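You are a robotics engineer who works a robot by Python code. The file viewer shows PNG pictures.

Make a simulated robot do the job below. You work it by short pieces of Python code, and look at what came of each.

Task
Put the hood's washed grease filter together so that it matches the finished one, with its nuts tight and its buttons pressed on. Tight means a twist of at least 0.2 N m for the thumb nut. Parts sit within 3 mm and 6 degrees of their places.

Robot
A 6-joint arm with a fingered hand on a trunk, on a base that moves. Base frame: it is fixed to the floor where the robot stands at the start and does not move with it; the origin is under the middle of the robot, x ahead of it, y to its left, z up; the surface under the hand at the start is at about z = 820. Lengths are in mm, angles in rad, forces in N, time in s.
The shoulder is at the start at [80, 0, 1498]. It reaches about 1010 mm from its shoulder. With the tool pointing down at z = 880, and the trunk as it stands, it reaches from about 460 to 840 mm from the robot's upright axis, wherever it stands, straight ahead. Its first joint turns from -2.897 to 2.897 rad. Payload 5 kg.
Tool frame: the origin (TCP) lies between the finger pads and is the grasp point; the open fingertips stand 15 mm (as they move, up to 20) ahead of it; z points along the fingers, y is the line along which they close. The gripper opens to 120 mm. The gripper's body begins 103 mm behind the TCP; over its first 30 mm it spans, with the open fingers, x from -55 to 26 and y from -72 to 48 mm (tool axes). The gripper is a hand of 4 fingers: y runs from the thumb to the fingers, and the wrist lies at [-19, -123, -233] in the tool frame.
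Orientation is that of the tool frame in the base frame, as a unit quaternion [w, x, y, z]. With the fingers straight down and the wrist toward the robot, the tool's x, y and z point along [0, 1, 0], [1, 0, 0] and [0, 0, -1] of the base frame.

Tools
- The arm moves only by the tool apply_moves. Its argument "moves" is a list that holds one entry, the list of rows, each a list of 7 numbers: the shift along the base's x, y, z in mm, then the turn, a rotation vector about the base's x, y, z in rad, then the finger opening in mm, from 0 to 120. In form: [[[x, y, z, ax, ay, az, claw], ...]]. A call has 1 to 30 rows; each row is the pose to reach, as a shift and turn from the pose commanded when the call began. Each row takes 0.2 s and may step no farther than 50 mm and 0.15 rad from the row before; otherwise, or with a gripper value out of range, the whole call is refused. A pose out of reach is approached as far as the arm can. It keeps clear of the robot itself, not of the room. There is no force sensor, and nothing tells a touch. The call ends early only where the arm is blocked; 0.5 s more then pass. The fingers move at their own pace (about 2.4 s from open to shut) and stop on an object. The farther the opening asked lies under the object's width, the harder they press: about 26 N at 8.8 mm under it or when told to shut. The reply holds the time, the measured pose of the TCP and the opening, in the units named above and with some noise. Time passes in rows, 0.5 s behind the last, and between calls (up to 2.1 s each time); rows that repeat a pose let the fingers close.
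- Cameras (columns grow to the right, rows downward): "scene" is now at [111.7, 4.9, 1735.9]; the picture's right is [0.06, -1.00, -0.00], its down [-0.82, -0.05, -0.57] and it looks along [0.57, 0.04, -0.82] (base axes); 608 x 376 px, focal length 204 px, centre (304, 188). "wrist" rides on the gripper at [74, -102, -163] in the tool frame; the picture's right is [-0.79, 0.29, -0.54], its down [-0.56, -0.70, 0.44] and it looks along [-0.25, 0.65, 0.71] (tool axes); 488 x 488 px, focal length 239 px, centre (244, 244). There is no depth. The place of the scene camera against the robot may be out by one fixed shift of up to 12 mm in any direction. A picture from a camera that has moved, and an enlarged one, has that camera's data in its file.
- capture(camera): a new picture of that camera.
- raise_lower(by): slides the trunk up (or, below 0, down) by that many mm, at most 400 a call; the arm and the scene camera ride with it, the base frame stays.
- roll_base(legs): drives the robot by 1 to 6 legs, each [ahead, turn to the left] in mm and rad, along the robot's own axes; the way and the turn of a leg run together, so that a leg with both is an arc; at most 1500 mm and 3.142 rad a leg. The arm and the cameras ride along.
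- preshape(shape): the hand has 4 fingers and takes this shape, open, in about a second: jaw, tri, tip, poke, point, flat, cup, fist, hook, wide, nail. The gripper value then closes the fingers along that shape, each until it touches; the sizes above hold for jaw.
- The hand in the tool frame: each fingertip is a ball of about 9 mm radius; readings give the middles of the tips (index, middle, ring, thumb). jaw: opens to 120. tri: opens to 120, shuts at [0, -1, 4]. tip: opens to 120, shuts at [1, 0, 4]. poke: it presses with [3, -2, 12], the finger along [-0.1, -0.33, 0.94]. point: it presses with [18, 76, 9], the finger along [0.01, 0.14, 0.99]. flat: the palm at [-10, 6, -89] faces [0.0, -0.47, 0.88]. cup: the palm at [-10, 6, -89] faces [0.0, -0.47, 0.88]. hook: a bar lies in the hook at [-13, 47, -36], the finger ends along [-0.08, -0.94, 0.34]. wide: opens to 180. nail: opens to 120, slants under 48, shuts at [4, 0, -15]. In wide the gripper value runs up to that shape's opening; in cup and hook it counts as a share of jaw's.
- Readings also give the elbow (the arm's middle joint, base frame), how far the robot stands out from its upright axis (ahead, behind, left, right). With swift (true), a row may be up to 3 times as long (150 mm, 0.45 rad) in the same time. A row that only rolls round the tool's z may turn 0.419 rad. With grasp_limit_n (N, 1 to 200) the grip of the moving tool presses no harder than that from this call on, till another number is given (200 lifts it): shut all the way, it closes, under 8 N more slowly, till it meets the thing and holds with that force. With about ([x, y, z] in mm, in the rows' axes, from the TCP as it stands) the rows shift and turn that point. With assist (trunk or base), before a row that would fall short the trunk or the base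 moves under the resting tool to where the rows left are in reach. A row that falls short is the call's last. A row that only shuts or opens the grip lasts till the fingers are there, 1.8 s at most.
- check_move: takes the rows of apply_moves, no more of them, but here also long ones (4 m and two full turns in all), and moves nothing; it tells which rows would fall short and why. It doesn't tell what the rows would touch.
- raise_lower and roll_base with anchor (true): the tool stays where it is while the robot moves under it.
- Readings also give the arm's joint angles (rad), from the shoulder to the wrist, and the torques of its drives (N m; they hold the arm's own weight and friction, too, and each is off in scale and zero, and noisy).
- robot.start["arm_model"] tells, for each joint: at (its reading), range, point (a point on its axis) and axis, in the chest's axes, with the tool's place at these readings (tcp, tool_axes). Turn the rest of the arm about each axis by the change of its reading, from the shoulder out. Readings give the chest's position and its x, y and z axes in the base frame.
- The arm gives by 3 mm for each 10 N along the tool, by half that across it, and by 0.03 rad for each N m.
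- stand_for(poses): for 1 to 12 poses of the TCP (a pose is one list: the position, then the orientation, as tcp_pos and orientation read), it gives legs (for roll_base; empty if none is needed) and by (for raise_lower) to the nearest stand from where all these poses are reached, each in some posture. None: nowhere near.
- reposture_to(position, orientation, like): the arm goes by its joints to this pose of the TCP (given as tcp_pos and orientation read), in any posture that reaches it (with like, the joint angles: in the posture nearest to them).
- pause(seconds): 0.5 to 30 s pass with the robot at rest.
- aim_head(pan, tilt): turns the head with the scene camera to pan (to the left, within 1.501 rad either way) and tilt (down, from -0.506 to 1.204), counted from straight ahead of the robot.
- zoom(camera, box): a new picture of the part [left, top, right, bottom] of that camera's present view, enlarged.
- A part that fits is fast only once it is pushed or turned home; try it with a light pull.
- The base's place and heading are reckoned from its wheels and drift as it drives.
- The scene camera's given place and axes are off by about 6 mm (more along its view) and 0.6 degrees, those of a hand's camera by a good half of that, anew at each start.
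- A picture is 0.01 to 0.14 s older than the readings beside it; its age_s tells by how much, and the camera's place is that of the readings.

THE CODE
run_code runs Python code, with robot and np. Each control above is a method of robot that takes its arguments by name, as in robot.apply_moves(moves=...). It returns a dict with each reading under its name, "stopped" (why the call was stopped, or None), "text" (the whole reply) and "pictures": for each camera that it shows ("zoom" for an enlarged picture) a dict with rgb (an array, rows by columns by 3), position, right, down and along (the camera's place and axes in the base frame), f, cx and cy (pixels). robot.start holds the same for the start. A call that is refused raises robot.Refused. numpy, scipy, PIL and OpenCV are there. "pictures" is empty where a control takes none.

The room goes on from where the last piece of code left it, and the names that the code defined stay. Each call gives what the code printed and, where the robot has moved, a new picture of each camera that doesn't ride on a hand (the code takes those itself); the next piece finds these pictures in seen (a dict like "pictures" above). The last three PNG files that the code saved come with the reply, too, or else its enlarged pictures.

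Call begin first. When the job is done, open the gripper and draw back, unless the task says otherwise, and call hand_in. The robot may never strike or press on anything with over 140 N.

Request:
begin()

```text
The code runs in /workdir/runs/start0.
time: 0.0
tcp_pos: [478.0, -416.6, 1094.1]
orientation: [-0.001, 0.707, 0.708, -0.001]
finger_gap: 119.6
shape: jaw
fingertips: [[7.7, 68.5, 3.7], [-14.1, 69.3, 4.7], [-35.7, 68.5, -0.1], [0.6, -68.4, 2.0]]
joint angles: [1.009, 0.475, 0.0, 1.74, 0.55, -1.796, -0.768]
joint torques: [2.35, 21.25, 1.34, 9.51, 1.33, 1.5, 0.24]
elbow: [196.7, -185.9, 1154.7]
trunk travel left (down, up): [-777.0, 63.0]
robot x, y, heading: [1.9, 2.4, -0.0]
stands out: [570.0, 296.0, 338.0, 491.0]
chest position: [-0.5, 0.1, 1497.4]
chest axes: [[1.0, 0.0, -0.0001], [0.0, 1.0, 0.0001], [0.0001, -0.0001, 1.0]]
head pan, tilt: [0.063, 0.969]
at 0 s; pictures: scene
```

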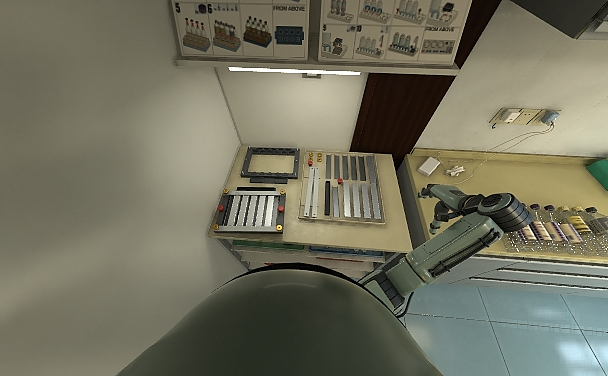

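```python
print(robot.start.keys())
print(robot.start["arm_model"])
from PIL import Image
def save(p,name):
    Image.fromarray(p['rgb']).save(name)
r=robot.zoom(camera="scene",box=[200,135,400,250])
p=r['pictures']['zoom']; print(p['rgb'].shape, {k:v for k,v in p.items() if k!='rgb'})
save(p,'a.png')
r=robot.zoom(camera="scene",box=[205,140,305,240]); save(r['pictures']['zoom'],'b.png')
r=robot.zoom(camera="scene",box=[295,140,395,240]); save(r['pictures']['zoom'],'c.png')
print(r['text'])
```

```text
dict_keys(['stopped', 'text', 'time', 'tcp_pos', 'orientation', 'finger_gap', 'shape', 'fingertips', 'joint angles', 'joint torques', 'elbow', 'trunk travel left (down, up)', 'robot x, y, heading', 'stands out', 'chest position', 'chest axes', 'head pan, tilt', 'pictures', 'arm_model'])
{'at': [1.00863, 0.47403, 0.0, 1.74062, 0.5496, -1.79559, -0.76725], 'range': [[-2.86234, 2.86234], [-1.15192, 2.16421], [0.0, 0.0], [0.03491, 2.56563], [-2.86234, 2.86234], [-2.00713, 2.00713], [-3.00197, 3.00197]], 'point': [[79.9, 0.2, 105.1], [79.9, 0.2, 0.1], [109.6, -47.0, -108.6], [197.3, -186.2, -344.4], [256.1, -279.5, -310.1], [354.6, -435.9, -171.3], [396.7, -435.9, -227.2]], 'axis': [[0.0001, -0.0001, -1.0], [-0.8461, -0.533, 0.0], [0.0, 0.0, 0.0], [-0.8461, -0.533, 0.0], [0.4262, -0.6766, 0.6005], [-0.5544, -0.7199, -0.4177], [0.6019, -0.0001, -0.7986]], 'slides': [False, False, False, False, False, False, False], 'tcp': [477.5, -416.5, -404.3], 'tool_axes': [[0.0, 1.0, -0.0002], [1.0, 0.0, 0.0001], [0.0001, -0.0002, -1.0]]}
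(376, 608, 3) {'position': array([ 111.7,    4.9, 1735.9]), 'right': array([ 6.31e-02, -9.98e-01, -2.00e-04]), 'down': array([-0.8222, -0.0519, -0.5668]), 'along': array([ 0.5657,  0.0359, -0.8239]), 'f': 618.6, 'cx': 316.2, 'cy': 174.3, 'age_s': 0.016}
3.76 times; it has an f, cx and cy of its own
at 0 s; pictures: a.png, b.png, c.png
```

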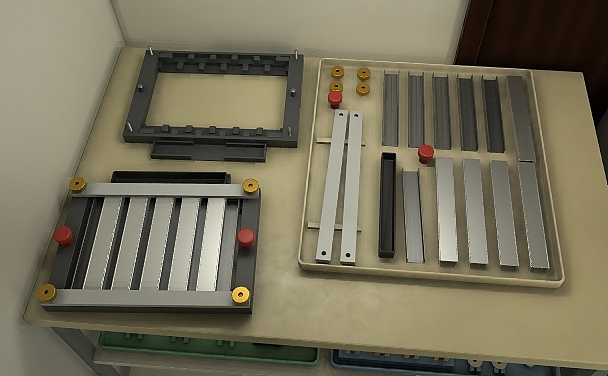

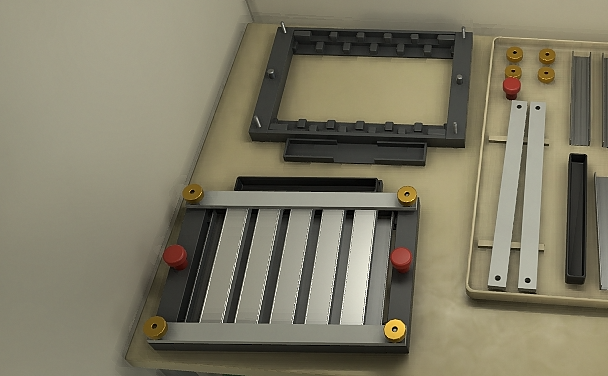

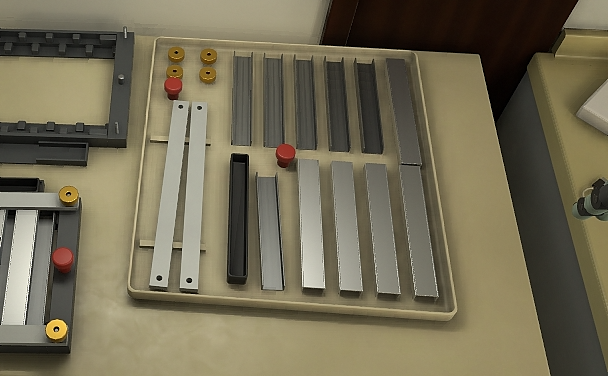

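```python
r=robot.zoom(camera="scene",box=[160,0,480,80]); save(r['pictures']['zoom'],'a.png')
r=robot.zoom(camera="scene",box=[208,180,298,240]); save(r['pictures']['zoom'],'b.png')
r=robot.zoom(camera="scene",box=[230,140,310,190]); save(r['pictures']['zoom'],'c.png')
print(r['text'])
```

```text
7.52 times; it has an f, cx and cy of its own
at 0 s; pictures: a.png, b.png, c.png
```

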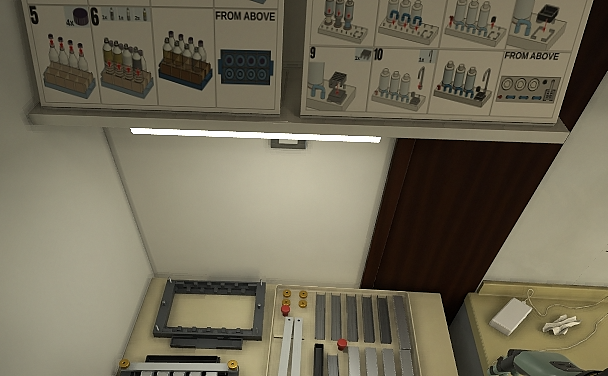

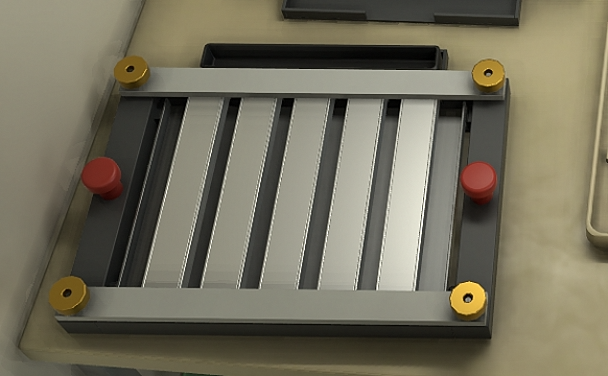

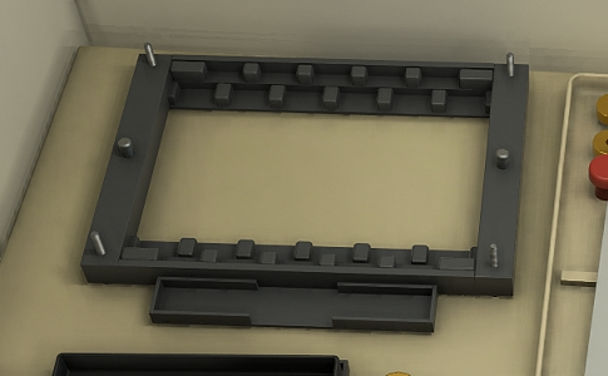

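```python
import pickle, cv2
from scipy.spatial.transform import Rotation as Rot
def q2R(q): return Rot.from_quat([q[1],q[2],q[3],q[0]]).as_matrix()
def R2q(R):
    q=Rot.from_matrix(R).as_quat(); return [float(q[3]),float(q[0]),float(q[1]),float(q[2])]
def ray(p,u,v):
    d=np.array(p['along'])+np.array(p['right'])*(u-p['cx'])/p['f']+np.array(p['down'])*(v-p['cy'])/p['f']
    return np.array(p['position']),d/np.linalg.norm(d)
def onz(p,u,v,z):
    o,d=ray(p,u,v); return o+d*(z-o[2])/d[2]
def proj(p,X):
    X=np.asarray(X,float)-p['position']; z=X@p['along']
    return np.stack([p['cx']+p['f']*(X@p['right'])/z,p['cy']+p['f']*(X@p['down'])/z],-1)
np.set_printoptions(precision=2,suppress=True,linewidth=150)
S0=robot.start['pictures']['scene']
for n,(u,v) in dict(frame=(272,163),fin=(252,210),tray=(340,187),tnl=(208,236),tnr=(412,252),tfl=(240,147),tfr=(392,153)).items():
    print(n,onz(S0,u,v,820))
r=robot.capture(camera='wrist'); print(r['text']); save(r['pictures']['wrist'],'a.png')
print({k:v for k,v in r['pictures']['wrist'].items() if k!='rgb'})
print([m for m in dir(robot) if not m.startswith('_')])
```

```text
frame [909.26 246.81 820.  ]
fin [588.41 300.13 820.  ]
tray [ 759.63 -151.7   820.  ]
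tnl [438.84 477.88 820.  ]
tnr [ 422.96 -461.22  820.  ]
tfl [1030.01  469.82  820.  ]
tfr [1037.55 -482.66  820.  ]
taken
{'position': array([ 375.2, -342.7, 1256.9]), 'right': array([ 0.29, -0.79,  0.54]), 'down': array([-0.7 , -0.56, -0.44]), 'along': array([ 0.65, -0.25, -0.71]), 'f': 238.7, 'cx': 244.0, 'cy': 244.0, 'age_s': 0.026}
['Refused', 'start']
at 0 s; pictures: a.png
```

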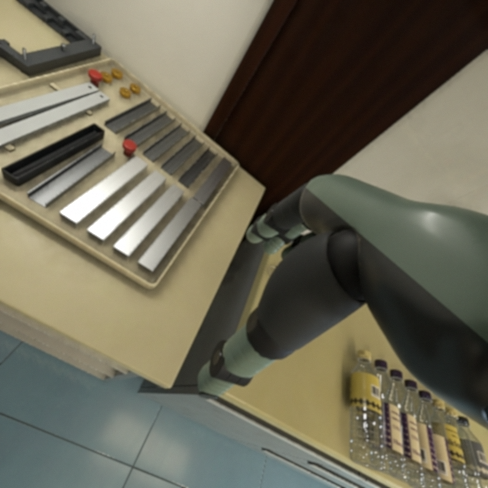

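```python
np.set_printoptions(precision=3,suppress=True,linewidth=150)
W0=r['pictures']['wrist']
def tri(obs):
    A=np.zeros((3,3));b=np.zeros(3);rs=[]
    for p,u,v in obs:
        o,d=ray(p,u,v);M=np.eye(3)-np.outer(d,d);A+=M;b+=M@o;rs.append((o,M))
    X=np.linalg.solve(A,b)
    return X,[round(float(np.linalg.norm(M@(X-o))),2) for o,M in rs]
print(tri([(S0,340.3,181.5),(W0,129,146)]))
print(tri([(S0,412,252),(W0,170,388)]))
print(tri([(S0,392,154),(W0,266,187)]))
print(tri([(S0,385,224),(W0,152,288)]))
print(tri([(S0,310.2,163),(W0,95,74)]))
print(W0['right'],W0['down'],W0['along'])
print(robot.start['text'])
```

```text
(array([ 789.212, -153.572,  839.233]), [5.3, 5.3])
(array([ 435.327, -484.066,  778.916]), [2.48, 2.48])
(array([1037.676, -488.391,  815.476]), [4.6, 4.6])
(array([ 556.641, -364.91 ,  813.382]), [0.38, 0.38])
(array([912.196,  16.843, 841.603]), [6.19, 6.19])
[ 0.289 -0.789  0.541] [-0.7   -0.56  -0.442] [ 0.653 -0.251 -0.715]
time: 0.0
tcp_pos: [478.0, -416.6, 1094.1]
orientation: [-0.001, 0.707, 0.708, -0.001]
finger_gap: 119.6
shape: jaw
fingertips: [[7.7, 68.5, 3.7], [-14.1, 69.3, 4.7], [-35.7, 68.5, -0.1], [0.6, -68.4, 2.0]]
joint angles: [1.009, 0.475, 0.0, 1.74, 0.55, -1.796, -0.768]
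joint torques: [2.35, 21.25, 1.34, 9.51, 1.33, 1.5, 0.24]
elbow: [196.7, -185.9, 1154.7]
trunk travel left (down, up): [-777.0, 63.0]
robot x, y, heading: [1.9, 2.4, -0.0]
stands out: [570.0, 296.0, 338.0, 491.0]
chest position: [-0.5, 0.1, 1497.4]
chest axes: [[1.0, 0.0, -0.0001], [0.0, 1.0, 0.0001], [0.0001, -0.0001, 1.0]]
head pan, tilt: [0.063, 0.969]
at 0 s; pictures: none, as the robot has not moved
```

```python
def Rz(a): return Rot.from_rotvec([0,0,a]).as_matrix()
R0=np.array([[0,1,0],[1,0,0],[0,0,-1.]]).T  # columns tool x,y,z
def Rd(yaw): return Rz(yaw)@R0
r=robot.zoom(camera="scene",box=[230,140,310,190]); Z=r['pictures']['zoom']
print(r.keys())
for n,(u,v,z) in dict(sFL=(153,65,850),sFR=(510,75,850),sNL=(101,254,850),sNR=(494,265,850),pL=(127,153,850),pR=(502,165,850),cNL=(88,282,820),cNR=(511,296,820),hNL=(151,323,820),hNR=(434,333,820)).items():
    print(n,onz(Z,u,v,z))
for yaw in (0,np.pi/2,-np.pi/2):
  for P in ([900,250,850],[980,400,870],[980,100,870],[850,-250,830],[650,-250,830]):
    s=robot.stand_for(poses=[P+R2q(Rd(yaw))]); print(yaw,P,s['text'].replace('\n',' | '))
```

```text
dict_keys(['stopped', 'text', '7.52 times; it has an f, cx and cy of its own', 'pictures'])
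sFL [989.85  390.874 850.   ]
sFR [996.797 101.16  850.   ]
sNL [794.334 387.492 850.   ]
sNR [802.33   97.052 850.   ]
pL [894.169 390.604 850.   ]
pR [900.12   99.442 850.   ]
cNL [790.282 403.964 820.   ]
cNR [797.195  84.904 820.   ]
hNL [755.572 348.433 820.   ]
hNR [759.7   138.681 820.   ]
0 [900, 250, 850] legs: [[0.0, 0.785], [106.1, 0.0], [0.0, -0.785]] | by: -400.0
0 [980, 400, 870] legs: None | by: None
0 [980, 100, 870] legs: [[0.0, 0.785], [106.1, 0.0], [0.0, -0.785]] | by: -400.0
0 [850, -250, 830] legs: [[0.0, -1.107], [167.7, 0.0], [0.0, 1.107]] | by: -300.0
0 [650, -250, 830] legs: [] | by: -200.0
1.5707963267948966 [900, 250, 850] legs: None | by: None
1.5707963267948966 [980, 400, 870] legs: None | by: None
1.5707963267948966 [980, 100, 870] legs: None | by: None
1.5707963267948966 [850, -250, 830] legs: None | by: None
1.5707963267948966 [650, -250, 830] legs: [[0.0, -1.374], [382.4, 0.0], [0.0, 1.374]] | by: -200.0
-1.5707963267948966 [900, 250, 850] legs: None | by: None
-1.5707963267948966 [980, 400, 870] legs: None | by: None
-1.5707963267948966 [980, 100, 870] legs: None | by: None
-1.5707963267948966 [850, -250, 830] legs: [[0.0, -0.785], [106.1, 0.0], [0.0, 0.785]] | by: -400.0
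-1.5707963267948966 [650, -250, 830] legs: [[75.0, 0.0]] | by: -100.0
at 0 s; pictures: scene, 009_zoom.png
```

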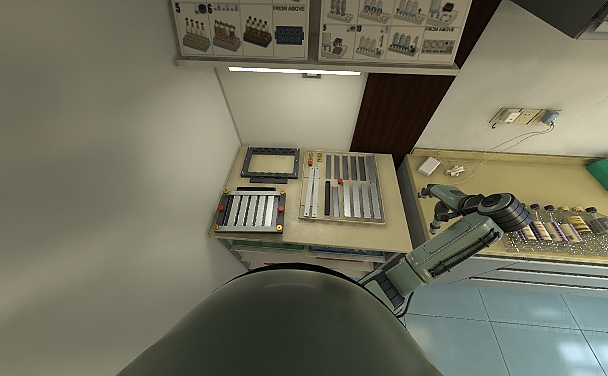

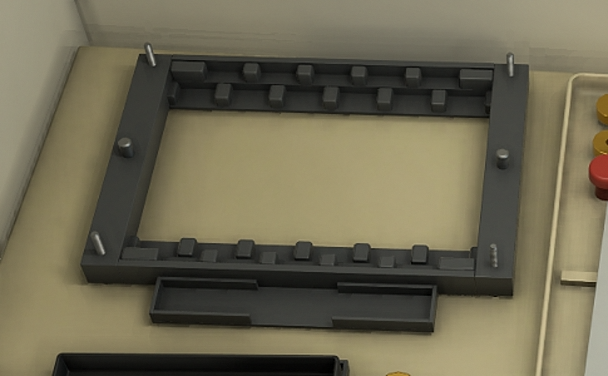

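```python
src = r'''
import numpy as np, cv2, pickle
from PIL import Image, ImageDraw
from scipy.spatial.transform import Rotation as Rot
from scipy.optimize import least_squares
AM=robot.start['arm_model']
AT=np.array(AM['at']); RNG=np.array(AM['range']); PT=np.array(AM['point']); AX=np.array(AM['axis'])
TC=np.array(AM['tcp']); TA=np.array(AM['tool_axes']).T
def fk(q):
    R=np.eye(3);t=np.zeros(3);pts=[]
    for i in range(7):
        pts.append(R@PT[i]+t)
        if i==2: continue
        Ri=Rot.from_rotvec(AX[i]/np.linalg.norm(AX[i])*(q[i]-AT[i])).as_matrix()
        t=t+R@(PT[i]-Ri@PT[i]); R=R@Ri
    return R@TC+t,R@TA,np.array(pts)
IDX=[0,1,3,4,5,6]
def ik(P,R,q0,chest,head=0.):
    Rc=Rz(head); Pc=Rc.T@(np.array(P,float)-chest); Rr=Rc.T@R
    def f(x):
        q=np.zeros(7);q[IDX]=x
        p,r,_=fk(q)
        return np.r_[p-Pc,300*Rot.from_matrix(r@Rr.T).as_rotvec()]
    x0=np.clip(np.array(q0)[IDX],RNG[IDX,0]+1e-3,RNG[IDX,1]-1e-3)
    s=least_squares(f,x0,bounds=(RNG[IDX,0],RNG[IDX,1]),max_nfev=40)
    q=np.zeros(7);q[IDX]=s.x
    return q,float(np.linalg.norm(s.fun)),fk(q)[2]@Rc.T+chest
class St: pass
if 'st' not in globals():
    st=St(); st.P=np.array(robot.start['tcp_pos'],float); st.R=R0.copy(); st.g=120.; st.last=robot.start
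def upd(r):
    if 'tcp_pos' in r: st.last=r
    return r
def meas(r=None):
    r=r or st.last
    return np.array(r['tcp_pos'],float),q2R(r['orientation'])
def resync():
    st.P,st.R=meas()
def rep(r=None):
    r=r or st.last
    P,R=meas(r)
    print('t',r['time'],'tcp',P,'err',P-st.P,'rot',Rot.from_matrix(R@st.R.T).as_rotvec(),'gap',r['finger_gap'],'q',r['joint angles'],'elb',r['elbow'],'stop',r['stopped'])
def rows_for(wps,step=30,astep=0.1):
    rows=[];P,R,g=st.P,st.R,st.g
    for w in wps:
        P2=P if w[0] is None else np.array(w[0],float); R2=R if w[1] is None else w[1]; g2=g if w[2] is None else w[2]
        s=w[3] if len(w)>3 else step
        rv=Rot.from_matrix(R2@R.T).as_rotvec()
        n=max(1,int(np.ceil(max(np.linalg.norm(P2-P)/s,np.linalg.norm(rv)/astep)-1e-9)))
        for k in range(1,n+1):
            rows.append((P+(P2-P)*k/n,Rot.from_rotvec(rv*k/n).as_matrix()@R,g2))
        P,R,g=P2,R2,g2
    return rows
def enc(rows):
    return [[float(x) for x in np.r_[P-st.P,Rot.from_matrix(R@st.R.T).as_rotvec(),g]] for P,R,g in rows]
def run_rows(rows,quiet=False,**kw):
    i=0
    while i<len(rows):
        ch=[]
        while i<len(rows) and len(ch)<30 and (not ch or np.linalg.norm(Rot.from_matrix(rows[i][1]@st.R.T).as_rotvec())<2.8):
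            ch.append(rows[i]);i+=1
        r=upd(robot.apply_moves(moves=[enc(ch)],**kw))
        st.P,st.R,st.g=ch[-1]
        if r['stopped'] or 'short' in r['text']:
            print('!!!',r['text']); rep(r); resync(); raise RuntimeError('move stopped')
    if not quiet: rep(r)
    return r
def path(wps,step=30,astep=0.1,**kw): return run_rows(rows_for(wps,step,astep),**kw)
def go(P=None,R=None,g=None,step=30,astep=0.1,**kw): return path([(P,R,g)],step,astep,**kw)
def rel(d,**kw): return go(st.P+np.array(d,float),**kw)
def chk(wps):
    rows=rows_for(wps,150,0.4)
    return robot.check_move(moves=[enc(rows[:30])])['text']
def cap(cam='wrist',name=None):
    p=robot.capture(camera=cam)['pictures'][cam]
    if name: save(p,name)
    return p
def zm(cam,box,name=None):
    p=robot.zoom(camera=cam,box=[float(b) for b in box])['pictures']['zoom']
    if name: save(p,name)
    return p
def trunk(by,**kw):
    r=upd(robot.raise_lower(by=float(by),**kw)); resync(); print('chest',r['chest position'],r['stopped']); rep(r); return r
'''
open('lib.py','w').write(src); exec(src)
print(fk(robot.start['joint angles'])[0]+robot.start['chest position'])
print(chk([([150,-560,1150],Rd(0),None)]))
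print(chk([([250,-520,1150],Rd(0),None),([250,-520,1150],Rd(-2.0),None)]))
print(chk([([250,-520,1150],Rd(0),None),([250,-520,1150],Rd(2.0),None)]))
```

```text
[ 477.01  -416.736 1093.43 ]
would fall short: row 2, 3 (row 2: joint 5 at its end (1 is at the shoulder); short by 48.0 mm and 0.0 rad; no clear posture reaches the last pose from here; it does with the base -200.0 mm ahead and 0.0 to the left; it does with the tool turned by [-0.192, -0.192, 0.0] rad about the base axes; with assist the robot looks for a place from which the rows are in reach)
fingertips at the last pose, as now bent (base frame): [[218.0, -552.0, 1145.0], [219.0, -574.0, 1144.0], [219.0, -596.0, 1149.0], [81.0, -560.0, 1147.0]]
would fall short: row 2, 3 (row 2: joint 5 at its end (1 is at the shoulder); short by 75.0 mm and 0.0 rad; another posture of the arm reaches the last pose; with assist the robot looks for a place from which the rows are in reach)
fingertips at the last pose, as now bent (base frame): [[229.0, -585.0, 1145.0], [208.0, -577.0, 1144.0], [188.0, -568.0, 1149.0], [278.0, -457.0, 1147.0]]
would fall short: row 2, 3, 4, 5, 6, 7 (row 2: joint 5 at its end (1 is at the shoulder); short by 75.0 mm and 0.0 rad; no clear posture reaches the last pose from here; with assist the robot looks for a place from which the rows are in reach)
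fingertips at the last pose, as now bent (base frame): [[214.0, -462.0, 1145.0], [234.0, -451.0, 1144.0], [254.0, -442.0, 1149.0], [278.0, -583.0, 1147.0]]
at 0 s; pictures: scene
```

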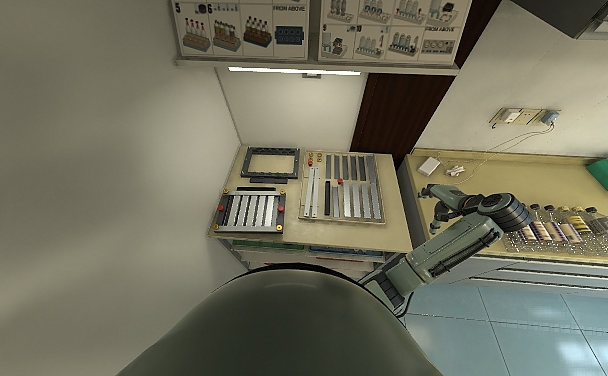

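```python
wps=[([330,-520,1080],Rd(-0.5),None),([80,-640,1060],Rd(-1.3),None)]
print(chk(wps))
q=np.array(robot.start['joint angles']);chest=np.array(robot.start['chest position'])
for P,R,g in rows_for(wps,60,0.3):
    q,e,pts=ik(P,R,q,chest);print(q,round(e,2),pts[3])
```

```text
every row is in reach
fingertips at the last pose, as now bent (base frame): [[105.0, -703.0, 1055.0], [85.0, -710.0, 1054.0], [63.0, -716.0, 1059.0], [61.0, -574.0, 1057.0]]
[ 1.083  0.451  0.     1.773  0.528 -1.782 -0.727] 0.0 [ 178.926 -187.112 1147.959]
[ 1.157  0.432  0.     1.792  0.504 -1.763 -0.691] 0.0 [ 162.131 -188.079 1144.121]
[ 1.229  0.422  0.     1.798  0.478 -1.74  -0.655] 0.0 [ 147.018 -189.989 1141.937]
[ 1.299  0.418  0.     1.792  0.451 -1.711 -0.62 ] 0.0 [ 133.346 -193.113 1141.286]
[ 1.384  0.405  0.     1.8    0.413 -1.681 -0.566] 0.0 [ 115.863 -192.447 1138.715]
[ 1.464  0.404  0.     1.789  0.371 -1.645 -0.512] 0.0 [ 100.204 -194.261 1138.445]
[ 1.539  0.414  0.     1.759  0.325 -1.603 -0.452] 0.0 [  85.773 -198.832 1140.411]
[ 1.607  0.435  0.     1.71   0.274 -1.554 -0.387] 0.0 [  72.009 -206.301 1144.7  ]
[ 1.667  0.468  0.     1.643  0.218 -1.499 -0.314] 0.0 [  58.417 -216.719 1151.569]
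at 0 s; pictures: scene
```

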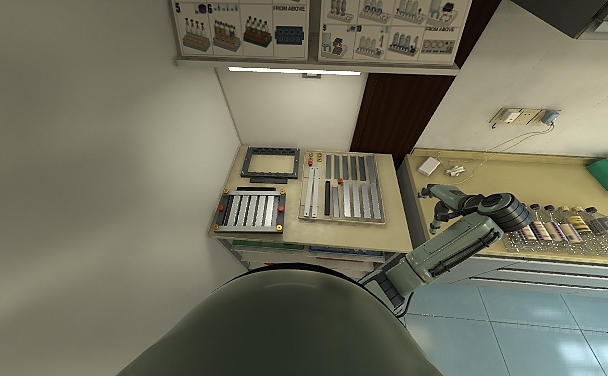

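```python
r=robot.aim_head(pan=-1.2,tilt=0.9); save(r['pictures']['scene'],'a.png') if r['pictures'] else cap('scene','a.png')
r=robot.aim_head(pan=1.3,tilt=1.2); save(r['pictures']['scene'],'b.png') if r['pictures'] else cap('scene','b.png')
r=robot.aim_head(pan=0,tilt=0.0);print(r['text'])
```

```text
time: 6.4
tcp_pos: [477.9, -416.6, 1094.1]
orientation: [-0.001, 0.707, 0.708, -0.001]
finger_gap: 119.6
shape: jaw
fingertips: [[7.7, 68.5, 3.7], [-14.1, 69.3, 4.7], [-35.7, 68.5, -0.1], [0.6, -68.4, 2.0]]
joint angles: [1.009, 0.475, 0.0, 1.74, 0.55, -1.796, -0.768]
joint torques: [1.38, 21.21, 1.88, 9.62, 1.29, 1.48, 0.21]
elbow: [196.7, -185.9, 1154.7]
trunk travel left (down, up): [-777.0, 63.0]
robot x, y, heading: [1.9, 2.4, -0.0]
stands out: [570.0, 296.0, 338.0, 491.0]
chest position: [-0.5, 0.1, 1497.4]
chest axes: [[1.0, 0.0, 0.0], [0.0, 1.0, 0.0002], [0.0, -0.0002, 1.0]]
head pan, tilt: [0.002, 0.0]
at 6 s; pictures: scene, a.png, b.png
```

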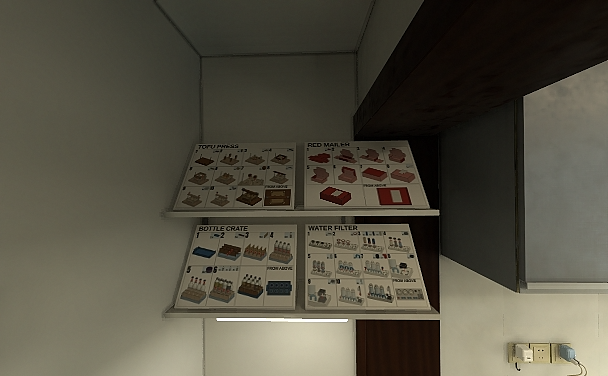

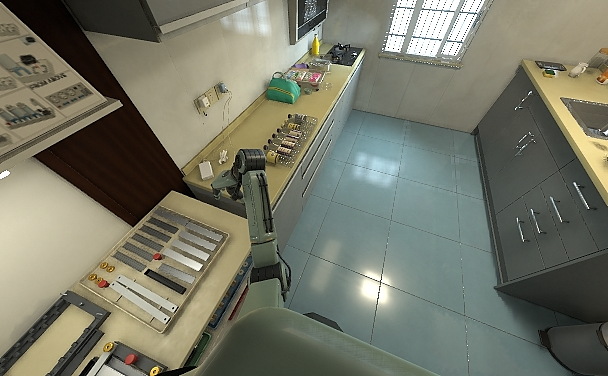

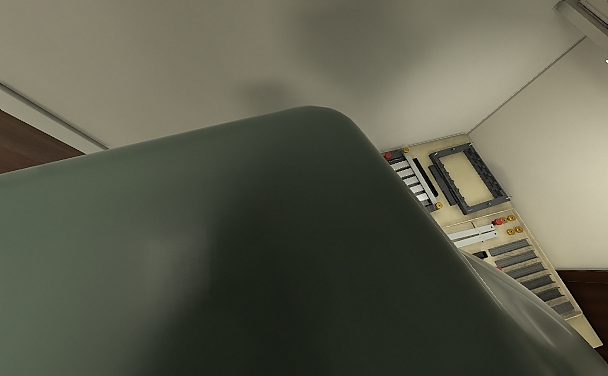

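```python
S1=seen['scene']
print('shelf L',tri([(S0,176,63),(S1,165,316)]),'shelf R',tri([(S0,459,71),(S1,439,318)]))
print('lamp',tri([(S0,229,69),(S1,217,320)]),tri([(S0,360,73),(S1,348,320)]))
robot.aim_head(pan=-0.4,tilt=1.0)
r=path(wps,step=40); print(r['stands out'])
cap('wrist','a.png')
```

```text
shelf L (array([ 783.939,  450.258, 1427.148]), [6.74, 6.74]) shelf R (array([ 760.582, -410.964, 1438.254]), [0.97, 0.97])
lamp (array([ 794.517,  287.991, 1408.282]), [6.04, 6.04]) (array([ 807.235, -139.055, 1401.614]), [4.86, 4.86])
t 11.2 tcp [  78.5 -640.7 1057.8] err [-1.5 -0.7 -2.2] rot [ 0.002  0.    -0.002] gap 119.6 q [1.67, 0.469, 0.0, 1.635, 0.22, -1.497, -0.318] elb [55.8, -217.8, 1149.4] stop None
[296.0, 296.0, 338.0, 736.0]
at 11 s; pictures: scene, a.png
```

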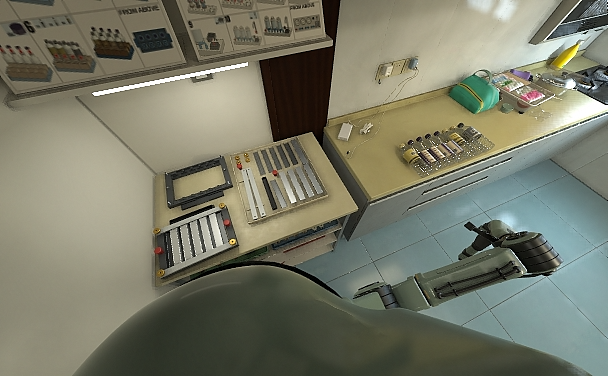

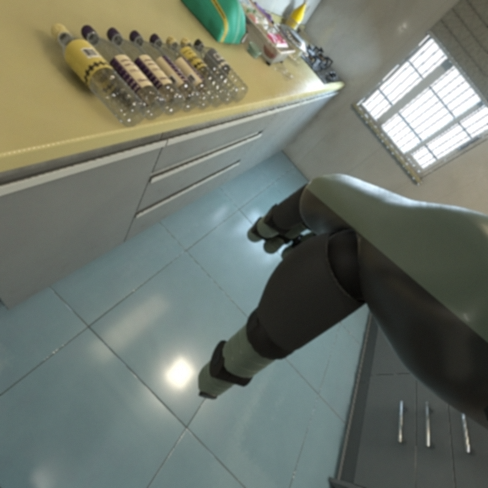

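```python
def sim(wps,step=60,astep=0.3,pr=True):
    q=np.array(st.last['joint angles']);chest=np.array(st.last['chest position']);h=st.last['robot x, y, heading'][2]
    for P,R,g in rows_for(wps,step,astep):
        q,e,pts=ik(P,R,q,chest,h)
        if pr: print(P.round(0),q.round(2),round(e,1),'elb',pts[3].round(0),'wr',pts[5].round(0))
wps=[([200,-600,1000],Rd(0),None),([220,-520,950],Rd(1.6),None)]
print(chk(wps)); sim(wps)
```

```text
would fall short: row 7, 8 (row 7: joint 5 at its end (1 is at the shoulder); short by 5.0 mm and 0.07 rad; no clear posture reaches the last pose from here; it does with the tool turned by [-0.524, -0.017, 0.0] rad about the base axes; with assist the robot looks for a place from which the rows are in reach)
fingertips at the last pose, as now bent (base frame): [[210.0, -452.0, 945.0], [232.0, -451.0, 944.0], [254.0, -450.0, 949.0], [222.0, -589.0, 947.0]]
[ 104. -632. 1048.] [ 1.67  0.48  0.    1.59  0.36 -1.52 -0.55] 0.0 elb [  57. -220. 1154.] wr [  25. -536. 1281.]
[ 128. -624. 1036.] [ 1.67  0.5   0.    1.51  0.48 -1.57 -0.78] 0.0 elb [  58. -229. 1160.] wr [  27. -551. 1269.]
[ 152. -616. 1024.] [ 1.65  0.54  0.    1.4   0.58 -1.62 -1.  ] 0.0 elb [  61. -242. 1169.] wr [  36. -572. 1257.]
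[ 176. -608. 1012.] [ 1.62  0.59  0.    1.28  0.63 -1.68 -1.22] 0.0 elb [  68. -259. 1182.] wr [  52. -595. 1245.]
[ 200. -600. 1000.] [ 1.57  0.66  0.    1.13  0.66 -1.74 -1.44] 0.0 elb [  78. -279. 1199.] wr [  77. -619. 1233.]
[ 203. -587.  992.] [ 1.55  0.72  0.    0.99  0.65 -1.83 -1.69] 0.0 elb [  84. -296. 1216.] wr [  90. -638. 1225.]
[ 207. -573.  983.] [ 1.52  0.77  0.    0.86  0.6  -1.91 -1.93] 0.0 elb [  94. -311. 1233.] wr [ 111. -653. 1216.]
[ 210. -560.  975.] [ 1.48  0.82  0.    0.74  0.52 -1.97 -2.18] 0.0 elb [ 108. -323. 1249.] wr [ 138. -662. 1208.]
[ 213. -547.  967.] [ 1.43  0.87  0.    0.63  0.41 -2.01 -2.42] 0.7 elb [ 125. -331. 1263.] wr [ 171. -664. 1199.]
[ 217. -533.  958.] [ 1.38  0.91  0.    0.5   0.28 -2.01 -2.67] 5.1 elb [ 145. -339. 1280.] wr [ 208. -663. 1188.]
[ 220. -520.  950.] [ 1.32  0.93  0.    0.43  0.15 -2.01 -2.9 ] 9.6 elb [ 166. -339. 1286.] wr [ 246. -653. 1177.]
at 11 s; pictures: scene
```

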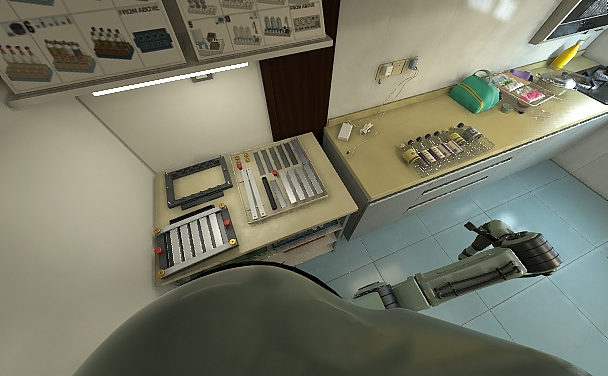

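```python
wps=[([200,-600,1000],Rd(0),None),([200,-520,900],Rd(1.2),None)]
t=chk(wps);print(t); sim(wps)
if t.startswith('every'):
    path(wps,step=40); W1=cap('wrist','a.png')
```

```text
every row is in reach
fingertips at the last pose, as now bent (base frame): [[217.0, -454.0, 895.0], [238.0, -461.0, 894.0], [258.0, -469.0, 899.0], [175.0, -584.0, 897.0]]
[ 104. -632. 1048.] [ 1.67  0.48  0.    1.59  0.36 -1.52 -0.55] 0.0 elb [  57. -220. 1154.] wr [  25. -536. 1281.]
[ 128. -624. 1036.] [ 1.67  0.5   0.    1.51  0.48 -1.57 -0.78] 0.0 elb [  58. -229. 1160.] wr [  27. -551. 1269.]
[ 152. -616. 1024.] [ 1.65  0.54  0.    1.4   0.58 -1.62 -1.  ] 0.0 elb [  61. -242. 1169.] wr [  36. -572. 1257.]
[ 176. -608. 1012.] [ 1.62  0.59  0.    1.28  0.63 -1.68 -1.22] 0.0 elb [  68. -259. 1182.] wr [  52. -595. 1245.]
[ 200. -600. 1000.] [ 1.57  0.66  0.    1.13  0.66 -1.74 -1.44] 0.0 elb [  78. -279. 1199.] wr [  77. -619. 1233.]
[ 200. -580.  975.] [ 1.56  0.7   0.    0.97  0.64 -1.82 -1.74] 0.0 elb [  84. -293. 1213.] wr [  88. -635. 1208.]
[ 200. -560.  950.] [ 1.52  0.76  0.    0.8   0.57 -1.88 -2.04] 0.0 elb [  94. -307. 1228.] wr [ 110. -645. 1183.]
[ 200. -540.  925.] [ 1.48  0.8   0.    0.63  0.45 -1.9  -2.33] 0.0 elb [ 109. -318. 1243.] wr [ 139. -648. 1158.]
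[ 200. -520.  900.] [ 1.43  0.84  0.    0.48  0.32 -1.88 -2.61] 0.0 elb [ 127. -325. 1255.] wr [ 174. -642. 1133.]
t 16.7 tcp [ 199.9 -519.   899.1] err [-0.1  1.  -0.9] rot [0.    0.    0.001] gap 119.6 q [1.426, 0.841, 0.0, 0.473, 0.318, -1.881, -2.618] elb [128.3, -325.3, 1256.5] stop None
at 17 s; pictures: scene, a.png
```

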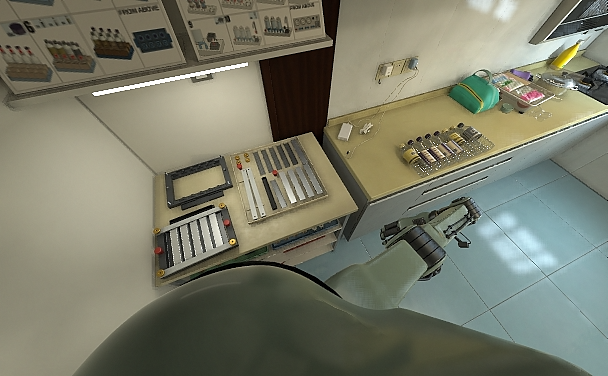

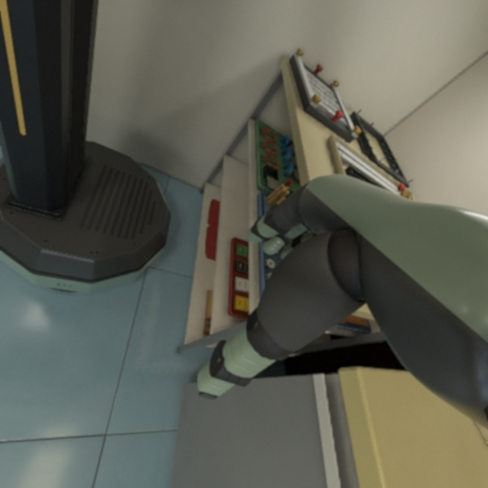

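```python
for n,(u,v,z) in dict(footR=(180,350,0),footL=(203,189,0),wall1=(145,165,0),wall2=(200,186,0),basefront=(171,215,100),tabL=(282,62,820)).items():
    print(n,onz(W1,u,v,z))
print(tri([(S0,208,236),(W1,283,61)]))
print(tri([(S0,221.5,207),(W1,319,68)]),tri([(S0,281,209),(W1,339,115)]),tri([(S0,310.2,163),(W1,402,187)]))
Z=zm('wrist',[100,120,300,380],'a.png')
```

```text
footR [ 462.834 -442.651    0.   ]
footL [495.919 498.599   0.   ]
wall1 [140.974 500.134   0.   ]
wall2 [474.202 513.249   0.   ]
basefront [307.362 145.464 100.   ]
tabL [432.993 398.204 820.   ]
(array([454.523, 485.527, 802.033]), [9.17, 9.17])
(array([572.201, 434.289, 870.437]), [2.99, 2.99]) (array([584.04 , 143.275, 868.252]), [6.47, 6.47]) (array([903.133,  14.864, 850.719]), [6.46, 6.46])
at 17 s; pictures: a.png
```

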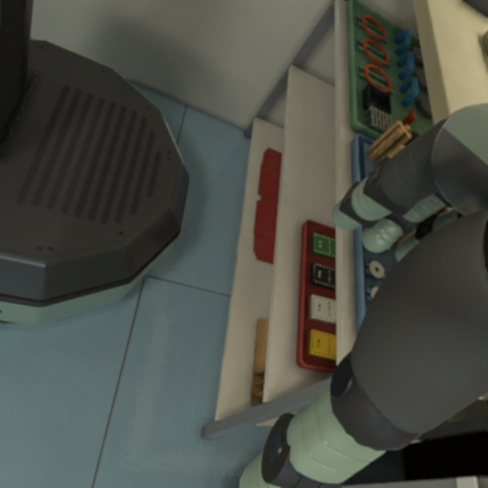

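```python
wps=[([200,-580,1020],Rd(0.2),None),([480,-450,1060],Rd(0),None),([620,-200,1030],Rd(0),None)]
t=chk(wps);print(t); sim(wps,100)
if t.startswith('every'):
    path(wps,step=40); robot.aim_head(pan=0,tilt=1.0); W2=cap('wrist','a.png')
```

```text
every row is in reach
fingertips at the last pose, as now bent (base frame): [[688.0, -192.0, 1025.0], [689.0, -214.0, 1024.0], [689.0, -236.0, 1029.0], [551.0, -200.0, 1027.0]]
[ 200. -535.  930.] [ 1.47  0.79  0.    0.68  0.44 -1.94 -2.36] 0.0 elb [ 111. -314. 1237.] wr [ 144. -646. 1163.]
[ 200. -550.  960.] [ 1.51  0.75  0.    0.85  0.55 -1.96 -2.09] 0.0 elb [  98. -304. 1225.] wr [ 119. -644. 1193.]
[ 200. -565.  990.] [ 1.54  0.71  0.    1.    0.63 -1.93 -1.83] 0.0 elb [  88. -294. 1213.] wr [  98. -636. 1223.]
[ 200. -580. 1020.] [ 1.56  0.68  0.    1.15  0.67 -1.89 -1.57] 0.0 elb [  81. -285. 1204.] wr [  83. -623. 1253.]
[ 270. -548. 1030.] [ 1.45  0.59  0.    1.34  0.68 -1.87 -1.37] 0.0 elb [ 111. -256. 1180.] wr [ 151. -585. 1263.]
[ 340. -515. 1040.] [ 1.32  0.53  0.    1.47  0.66 -1.83 -1.19] 0.0 elb [ 139. -232. 1166.] wr [ 220. -547. 1273.]
[ 410. -482. 1050.] [ 1.18  0.5   0.    1.55  0.62 -1.76 -1.02] 0.0 elb [ 167. -213. 1160.] wr [ 288. -508. 1283.]
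[ 480. -450. 1060.] [ 1.04  0.5   0.    1.58  0.55 -1.7  -0.86] 0.0 elb [ 197. -198. 1160.] wr [ 357. -469. 1293.]
[ 527. -367. 1050.] [ 0.87  0.4   0.    1.72  0.48 -1.66 -0.71] 0.0 elb [ 204. -149. 1138.] wr [ 404. -386. 1283.]
[ 573. -283. 1040.] [ 0.68  0.33  0.    1.8   0.39 -1.6  -0.57] 0.0 elb [ 211. -108. 1126.] wr [ 450. -303. 1273.]
[ 620. -200. 1030.] [ 0.48  0.31  0.    1.8   0.28 -1.52 -0.41] 0.0 elb [ 221.  -75. 1121.] wr [ 497. -219. 1263.]
t 22.3 tcp [ 619.4 -200.1 1029.3] err [-0.6 -0.1 -0.7] rot [-0.001  0.001  0.   ] gap 119.7 q [0.485, 0.307, 0.0, 1.799, 0.283, -1.524, -0.414] elb [220.3, -75.6, 1119.0] stop None
at 24 s; pictures: scene, a.png
```

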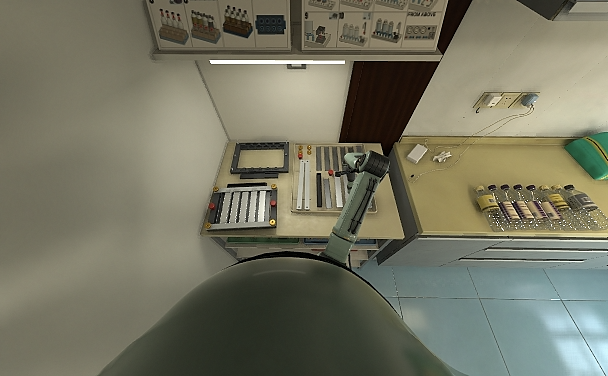

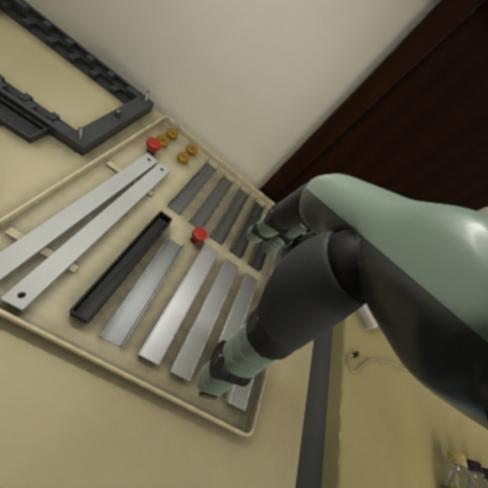

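```python
wps=[([620,150,1000],Rd(0.5),None)]
t=chk(wps);print(t); sim(wps,100)
if t.startswith('every'):
    path(wps,step=40); W3=cap('wrist','a.png')
```

```text
every row is in reach
fingertips at the last pose, as now bent (base frame): [[675.0, 190.0, 995.0], [687.0, 171.0, 994.0], [697.0, 151.0, 999.0], [558.0, 116.0, 997.0]]
[ 620. -112. 1022.] [ 0.34  0.24  0.    1.88  0.27 -1.53 -0.39] 0.0 elb [ 208.  -44. 1112.] wr [ 501. -147. 1256.]
[ 620.  -25. 1015.] [ 0.17  0.21  0.    1.9   0.25 -1.51 -0.36] 0.0 elb [ 199.  -20. 1107.] wr [ 506.  -74. 1248.]
[ 620.   62. 1008.] [ 0.    0.2   0.    1.89  0.23 -1.48 -0.33] 0.0 elb [ 198.    0. 1106.] wr [ 513.   -1. 1241.]
[ 620.  150. 1000.] [-0.16  0.23  0.    1.83  0.2  -1.44 -0.3 ] 0.0 elb [ 207.   22. 1109.] wr [ 521.   74. 1233.]
t 25.9 tcp [618.2 147.8 999.1] err [-1.8 -2.2 -0.9] rot [-0.003  0.002 -0.001] gap 119.7 q [-0.168, 0.223, 0.0, 1.831, 0.194, -1.44, -0.297] elb [207.5, 21.4, 1111.1] stop None
at 26 s; pictures: scene, a.png
```

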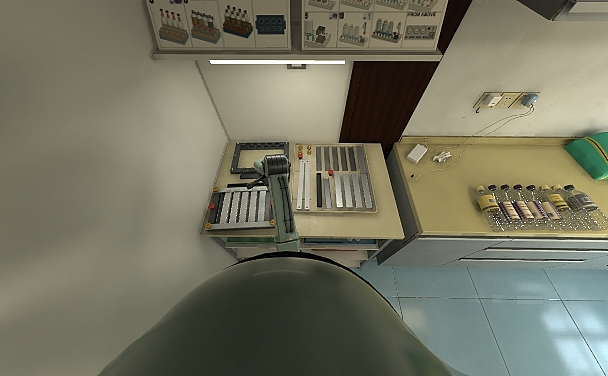

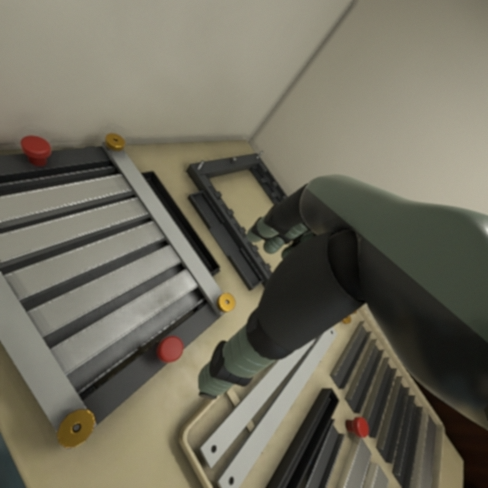

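```python
Z1=zm('wrist',[0,120,250,370],'a.png');Z2=zm('wrist',[30,290,200,460],'b.png');Z3=zm('wrist',[120,160,280,320],'c.png')
```

```text
at 26 s; pictures: a.png, b.png, c.png
```

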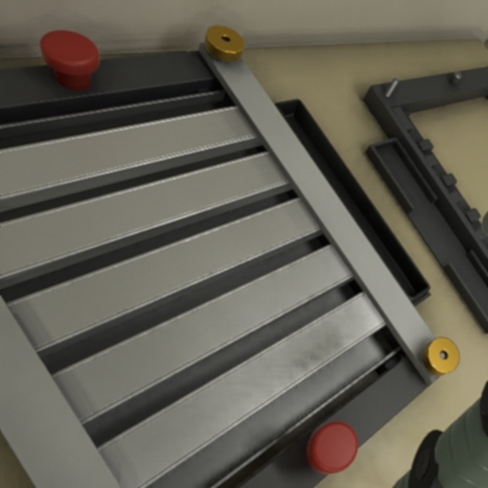

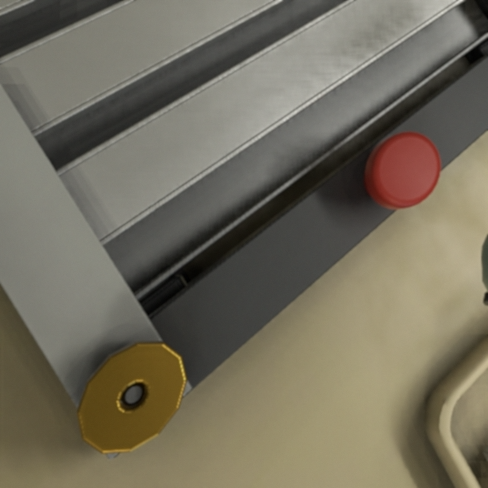

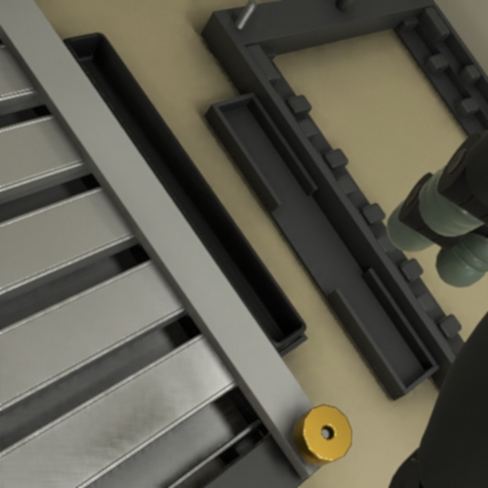

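```python
print(onz(W3,0,450,820),onz(W3,17,487,820))
print('wall',onz(W3,248,142,820),onz(W3,140,144,820))
print(tri([(W3,169,348),(W1,339,115)]),tri([(W3,76,427),(W1,317,99)]))
go([640,0,1030],Rd(0.2),step=40)
r=upd(robot.roll_base(legs=[[0,0.4],[108,0],[0,-0.4]])); print(r['text']); resync()
```

```text
[442.388 152.101 820.   ] [441.431 118.05  820.   ]
wall [1058.58   450.142  820.   ] [746.809 466.163 820.   ]
(array([587.735, 137.922, 871.235]), [0.05, 0.05]) (array([490.494, 132.903, 869.177]), [0.78, 0.78])
t 27.3 tcp [ 639.9    0.5 1027.4] err [-0.1  0.5 -2.6] rot [-0.003 -0.003 -0.   ] gap 119.7 q [0.098, 0.244, 0.0, 1.887, 0.178, -1.506, -0.253] elb [216.4, -10.3, 1112.8] stop None
time: 31.5
tcp_pos: [740.8, 41.3, 1026.2]
orientation: [0.001, 0.633, 0.774, 0.001]
finger_gap: 119.7
shape: jaw
fingertips: [[7.7, 68.5, 3.7], [-14.1, 69.3, 4.7], [-35.7, 68.5, -0.1], [0.1, -69.8, 2.5]]
joint angles: [0.098, 0.246, 0.0, 1.887, 0.178, -1.506, -0.251]
joint torques: [1.14, 17.16, 1.5, 10.52, 0.62, 1.81, 0.31]
elbow: [317.6, 28.6, 1110.6]
trunk travel left (down, up): [-777.0, 63.0]
robot x, y, heading: [103.2, 40.5, 0.002]
stands out: [735.0, 296.0, 338.0, 338.0]
chest position: [101.7, 41.1, 1496.3]
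chest axes: [[1.0, -0.0004, -0.0002], [0.0004, 1.0, -0.0001], [0.0002, 0.0001, 1.0]]
head pan, tilt: [-0.002, 0.998]
at 31 s; pictures: scene
```

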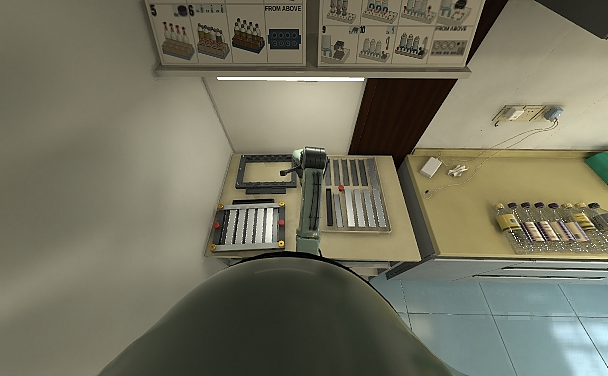

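```python
r=upd(robot.preshape(shape='nail')); print(r['finger_gap'],r['fingertips'])
ims=[]
for g in (60,48,42,36,30,24,15,0):
    r=path([(None,None,g),(None,None,g),(None,None,g)],quiet=True); print(g,r['finger_gap'],r['fingertips'])
    if g in (48,36,24,0): ims.append(zm('wrist',[180,170,380,370])['rgb'])
Image.fromarray(np.vstack([np.hstack(ims[:2]),np.hstack(ims[2:])])).save('a.png')
```

```text
115.9 [[0.5, 63.1, 4.9], [-12.6, -4.1, -54.9], [-33.3, -8.1, -59.8], [0.1, -69.8, 2.5]]
60 59.4 [[-0.1, 38.3, -6.2], [-12.2, -3.7, -54.7], [-33.2, -7.6, -65.8], [0.1, -39.1, -7.0]]
48 48.3 [[2.2, 32.9, -15.3], [-10.3, -4.2, -56.5], [-33.2, -7.6, -65.8], [1.9, -34.9, -16.1]]
42 42.2 [[3.5, 29.8, -15.6], [-10.3, -4.2, -56.5], [-33.2, -7.6, -65.8], [1.7, -30.0, -16.1]]
36 36.6 [[3.6, 27.4, -14.6], [-11.4, -4.1, -55.0], [-33.6, -8.2, -64.8], [3.2, -28.0, -17.4]]
30 29.7 [[3.0, 23.3, -15.2], [-11.0, -3.9, -56.0], [-33.6, -8.2, -64.8], [3.1, -25.1, -16.4]]
24 23.9 [[4.3, 20.4, -14.5], [-10.8, -3.8, -55.9], [-33.6, -8.2, -64.8], [3.7, -22.6, -16.8]]
15 13.7 [[4.1, 16.7, -14.3], [-12.1, -5.0, -56.2], [-33.6, -8.2, -64.8], [2.6, -17.0, -16.2]]
0 0.1 [[6.3, 5.0, -14.5], [-11.4, -3.6, -65.2], [-32.6, -8.1, -73.4], [3.1, -8.0, -17.0]]
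at 43 s; pictures: scene, a.png
```

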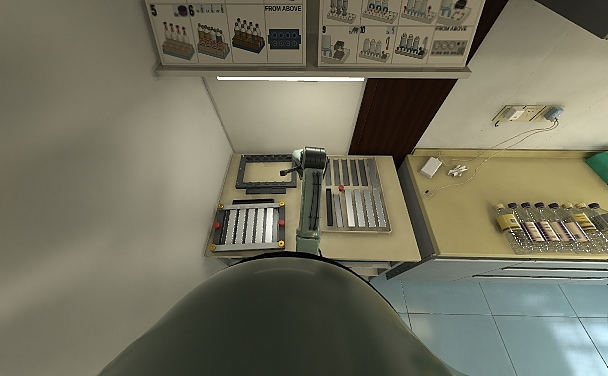

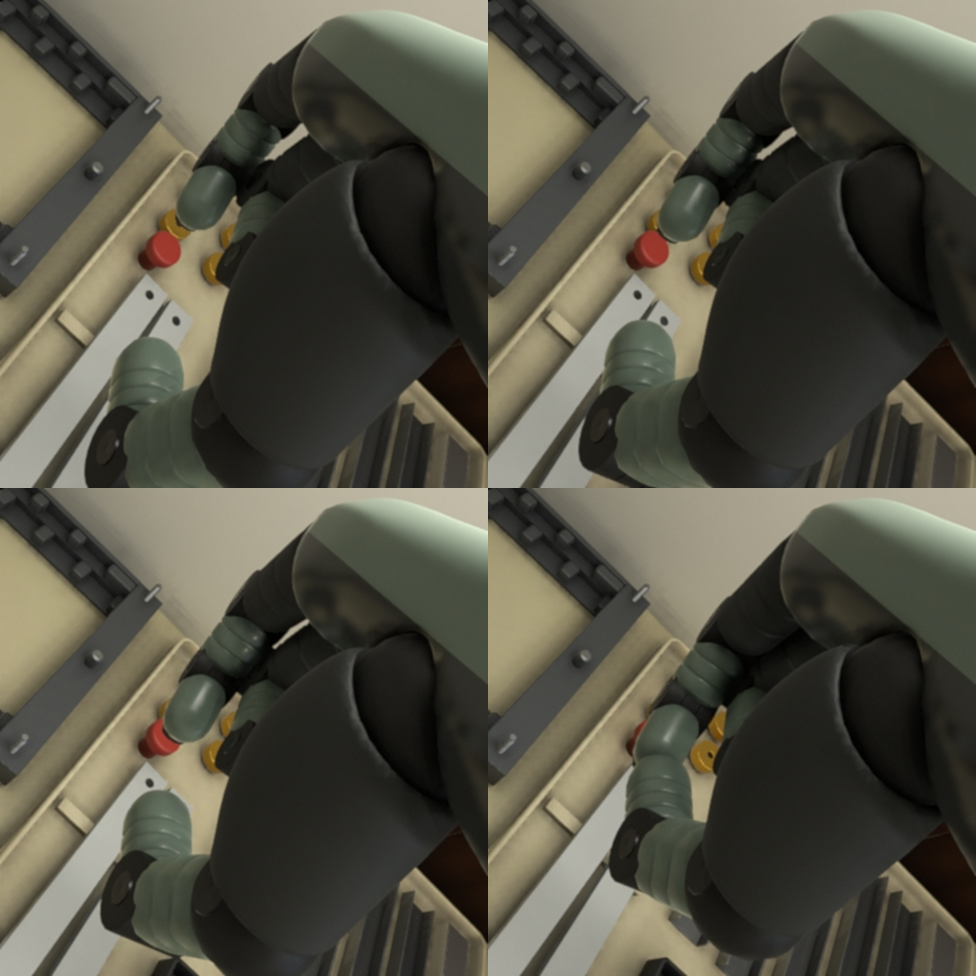

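```python
go([830,-40,1000],Rd(0.2),g=48,step=40)
trunk(-230,anchor=True)
wps=[([720,-430,1000],Rd(0.0),None)]
print(chk(wps)); sim(wps,100)
```

```text
t 45.3 tcp [ 830.   -40.  1001.5] err [0.  0.  1.5] rot [ 0.    -0.003 -0.   ] gap 48.5 q [0.23, 0.459, 0.0, 1.478, 0.262, -1.342, -0.412] elb [392.1, -8.5, 1147.9] stop None
chest [101.5, 40.9, 1268.0] None
t 49.2 tcp [ 830.7  -40.  1002.7] err [0. 0. 0.] rot [0. 0. 0.] gap 48.5 q [0.23, 0.742, 0.0, 1.724, 0.265, -1.854, -0.276] elb [478.1, -27.1, 996.1] stop None
every row is in reach
fingertips at the last pose, as now bent (base frame): [[752.0, -427.0, 1015.0], [714.0, -442.0, 1056.0], [711.0, -463.0, 1066.0], [685.0, -428.0, 1016.0]]
[ 809. -118. 1002.] [ 0.37  0.74  0.    1.73  0.33 -1.87 -0.34] 0.0 elb [464. -69. 994.] wr [ 690. -157. 1235.]
[ 786. -196. 1002.] [ 0.51  0.76  0.    1.69  0.38 -1.87 -0.41] 0.0 elb [ 450. -109.  999.] wr [ 666. -230. 1234.]
[ 764. -274. 1001.] [ 0.64  0.79  0.    1.6   0.43 -1.86 -0.48] 0.0 elb [ 436. -148. 1010.] wr [ 643. -303. 1234.]
[ 742. -352. 1001.] [ 0.76  0.85  0.    1.48  0.46 -1.82 -0.57] 0.0 elb [ 421. -187. 1029.] wr [ 620. -376. 1233.]
[ 720. -430. 1000.] [ 0.87  0.93  0.    1.29  0.49 -1.75 -0.66] 0.0 elb [ 408. -226. 1057.] wr [ 597. -449. 1233.]
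at 49 s; pictures: scene
```

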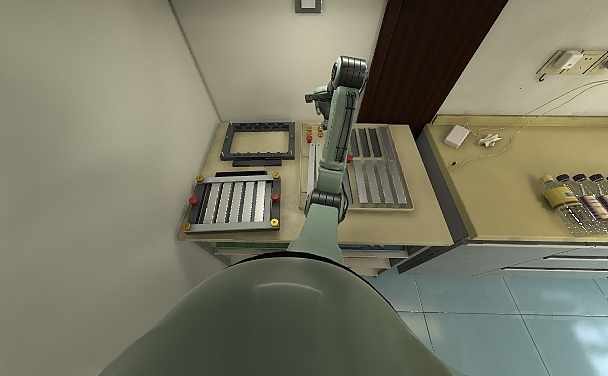

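```python
src2=r'''
def still():
    r=upd(robot.pause(seconds=0.5)); return r
def zat(X,half=40,cam='wrist',name=None,p=None):
    p=p or cap(cam)
    u,v=proj(p,X); H,W=p['rgb'].shape[:2]
    hx=half*(W/H)
    u=np.clip(u,hx,W-hx);v=np.clip(v,half,H-half)
    z=zm(cam,[u-hx,v-half,u+hx,v+half],name); z['tcp']=meas()
    return z
def mosaic(ims,name,cols=2):
    ims=[i['rgb'] if isinstance(i,dict) else i for i in ims]
    while len(ims)%cols: ims.append(np.zeros_like(ims[0]))
    Image.fromarray(np.vstack([np.hstack(ims[i:i+cols]) for i in range(0,len(ims),cols)])).save(name)
'''
open('lib.py','a').write(src2); exec(src2)
go([860,60,930],Rd(0.3),step=40); still()
W4=cap('wrist','a.png')
Z1=zm('wrist',[0,60,244,304],'b.png')
rep()
```

```text
t 50.6 tcp [858.1  59.9 929.2] err [-1.9 -0.1 -0.8] rot [-0.002  0.001 -0.003] gap 48.5 q [0.063, 0.665, 0.0, 1.606, 0.211, -1.656, -0.274] elb [461.2, 25.9, 974.4] stop None
t 51.1 tcp [858.1  59.9 929.1] err [-1.9 -0.1 -0.9] rot [-0.002  0.001 -0.003] gap 48.5 q [0.063, 0.665, 0.0, 1.607, 0.213, -1.656, -0.274] elb [462.3, 25.9, 969.9] stop None
at 51 s; pictures: scene, a.png, b.png
```

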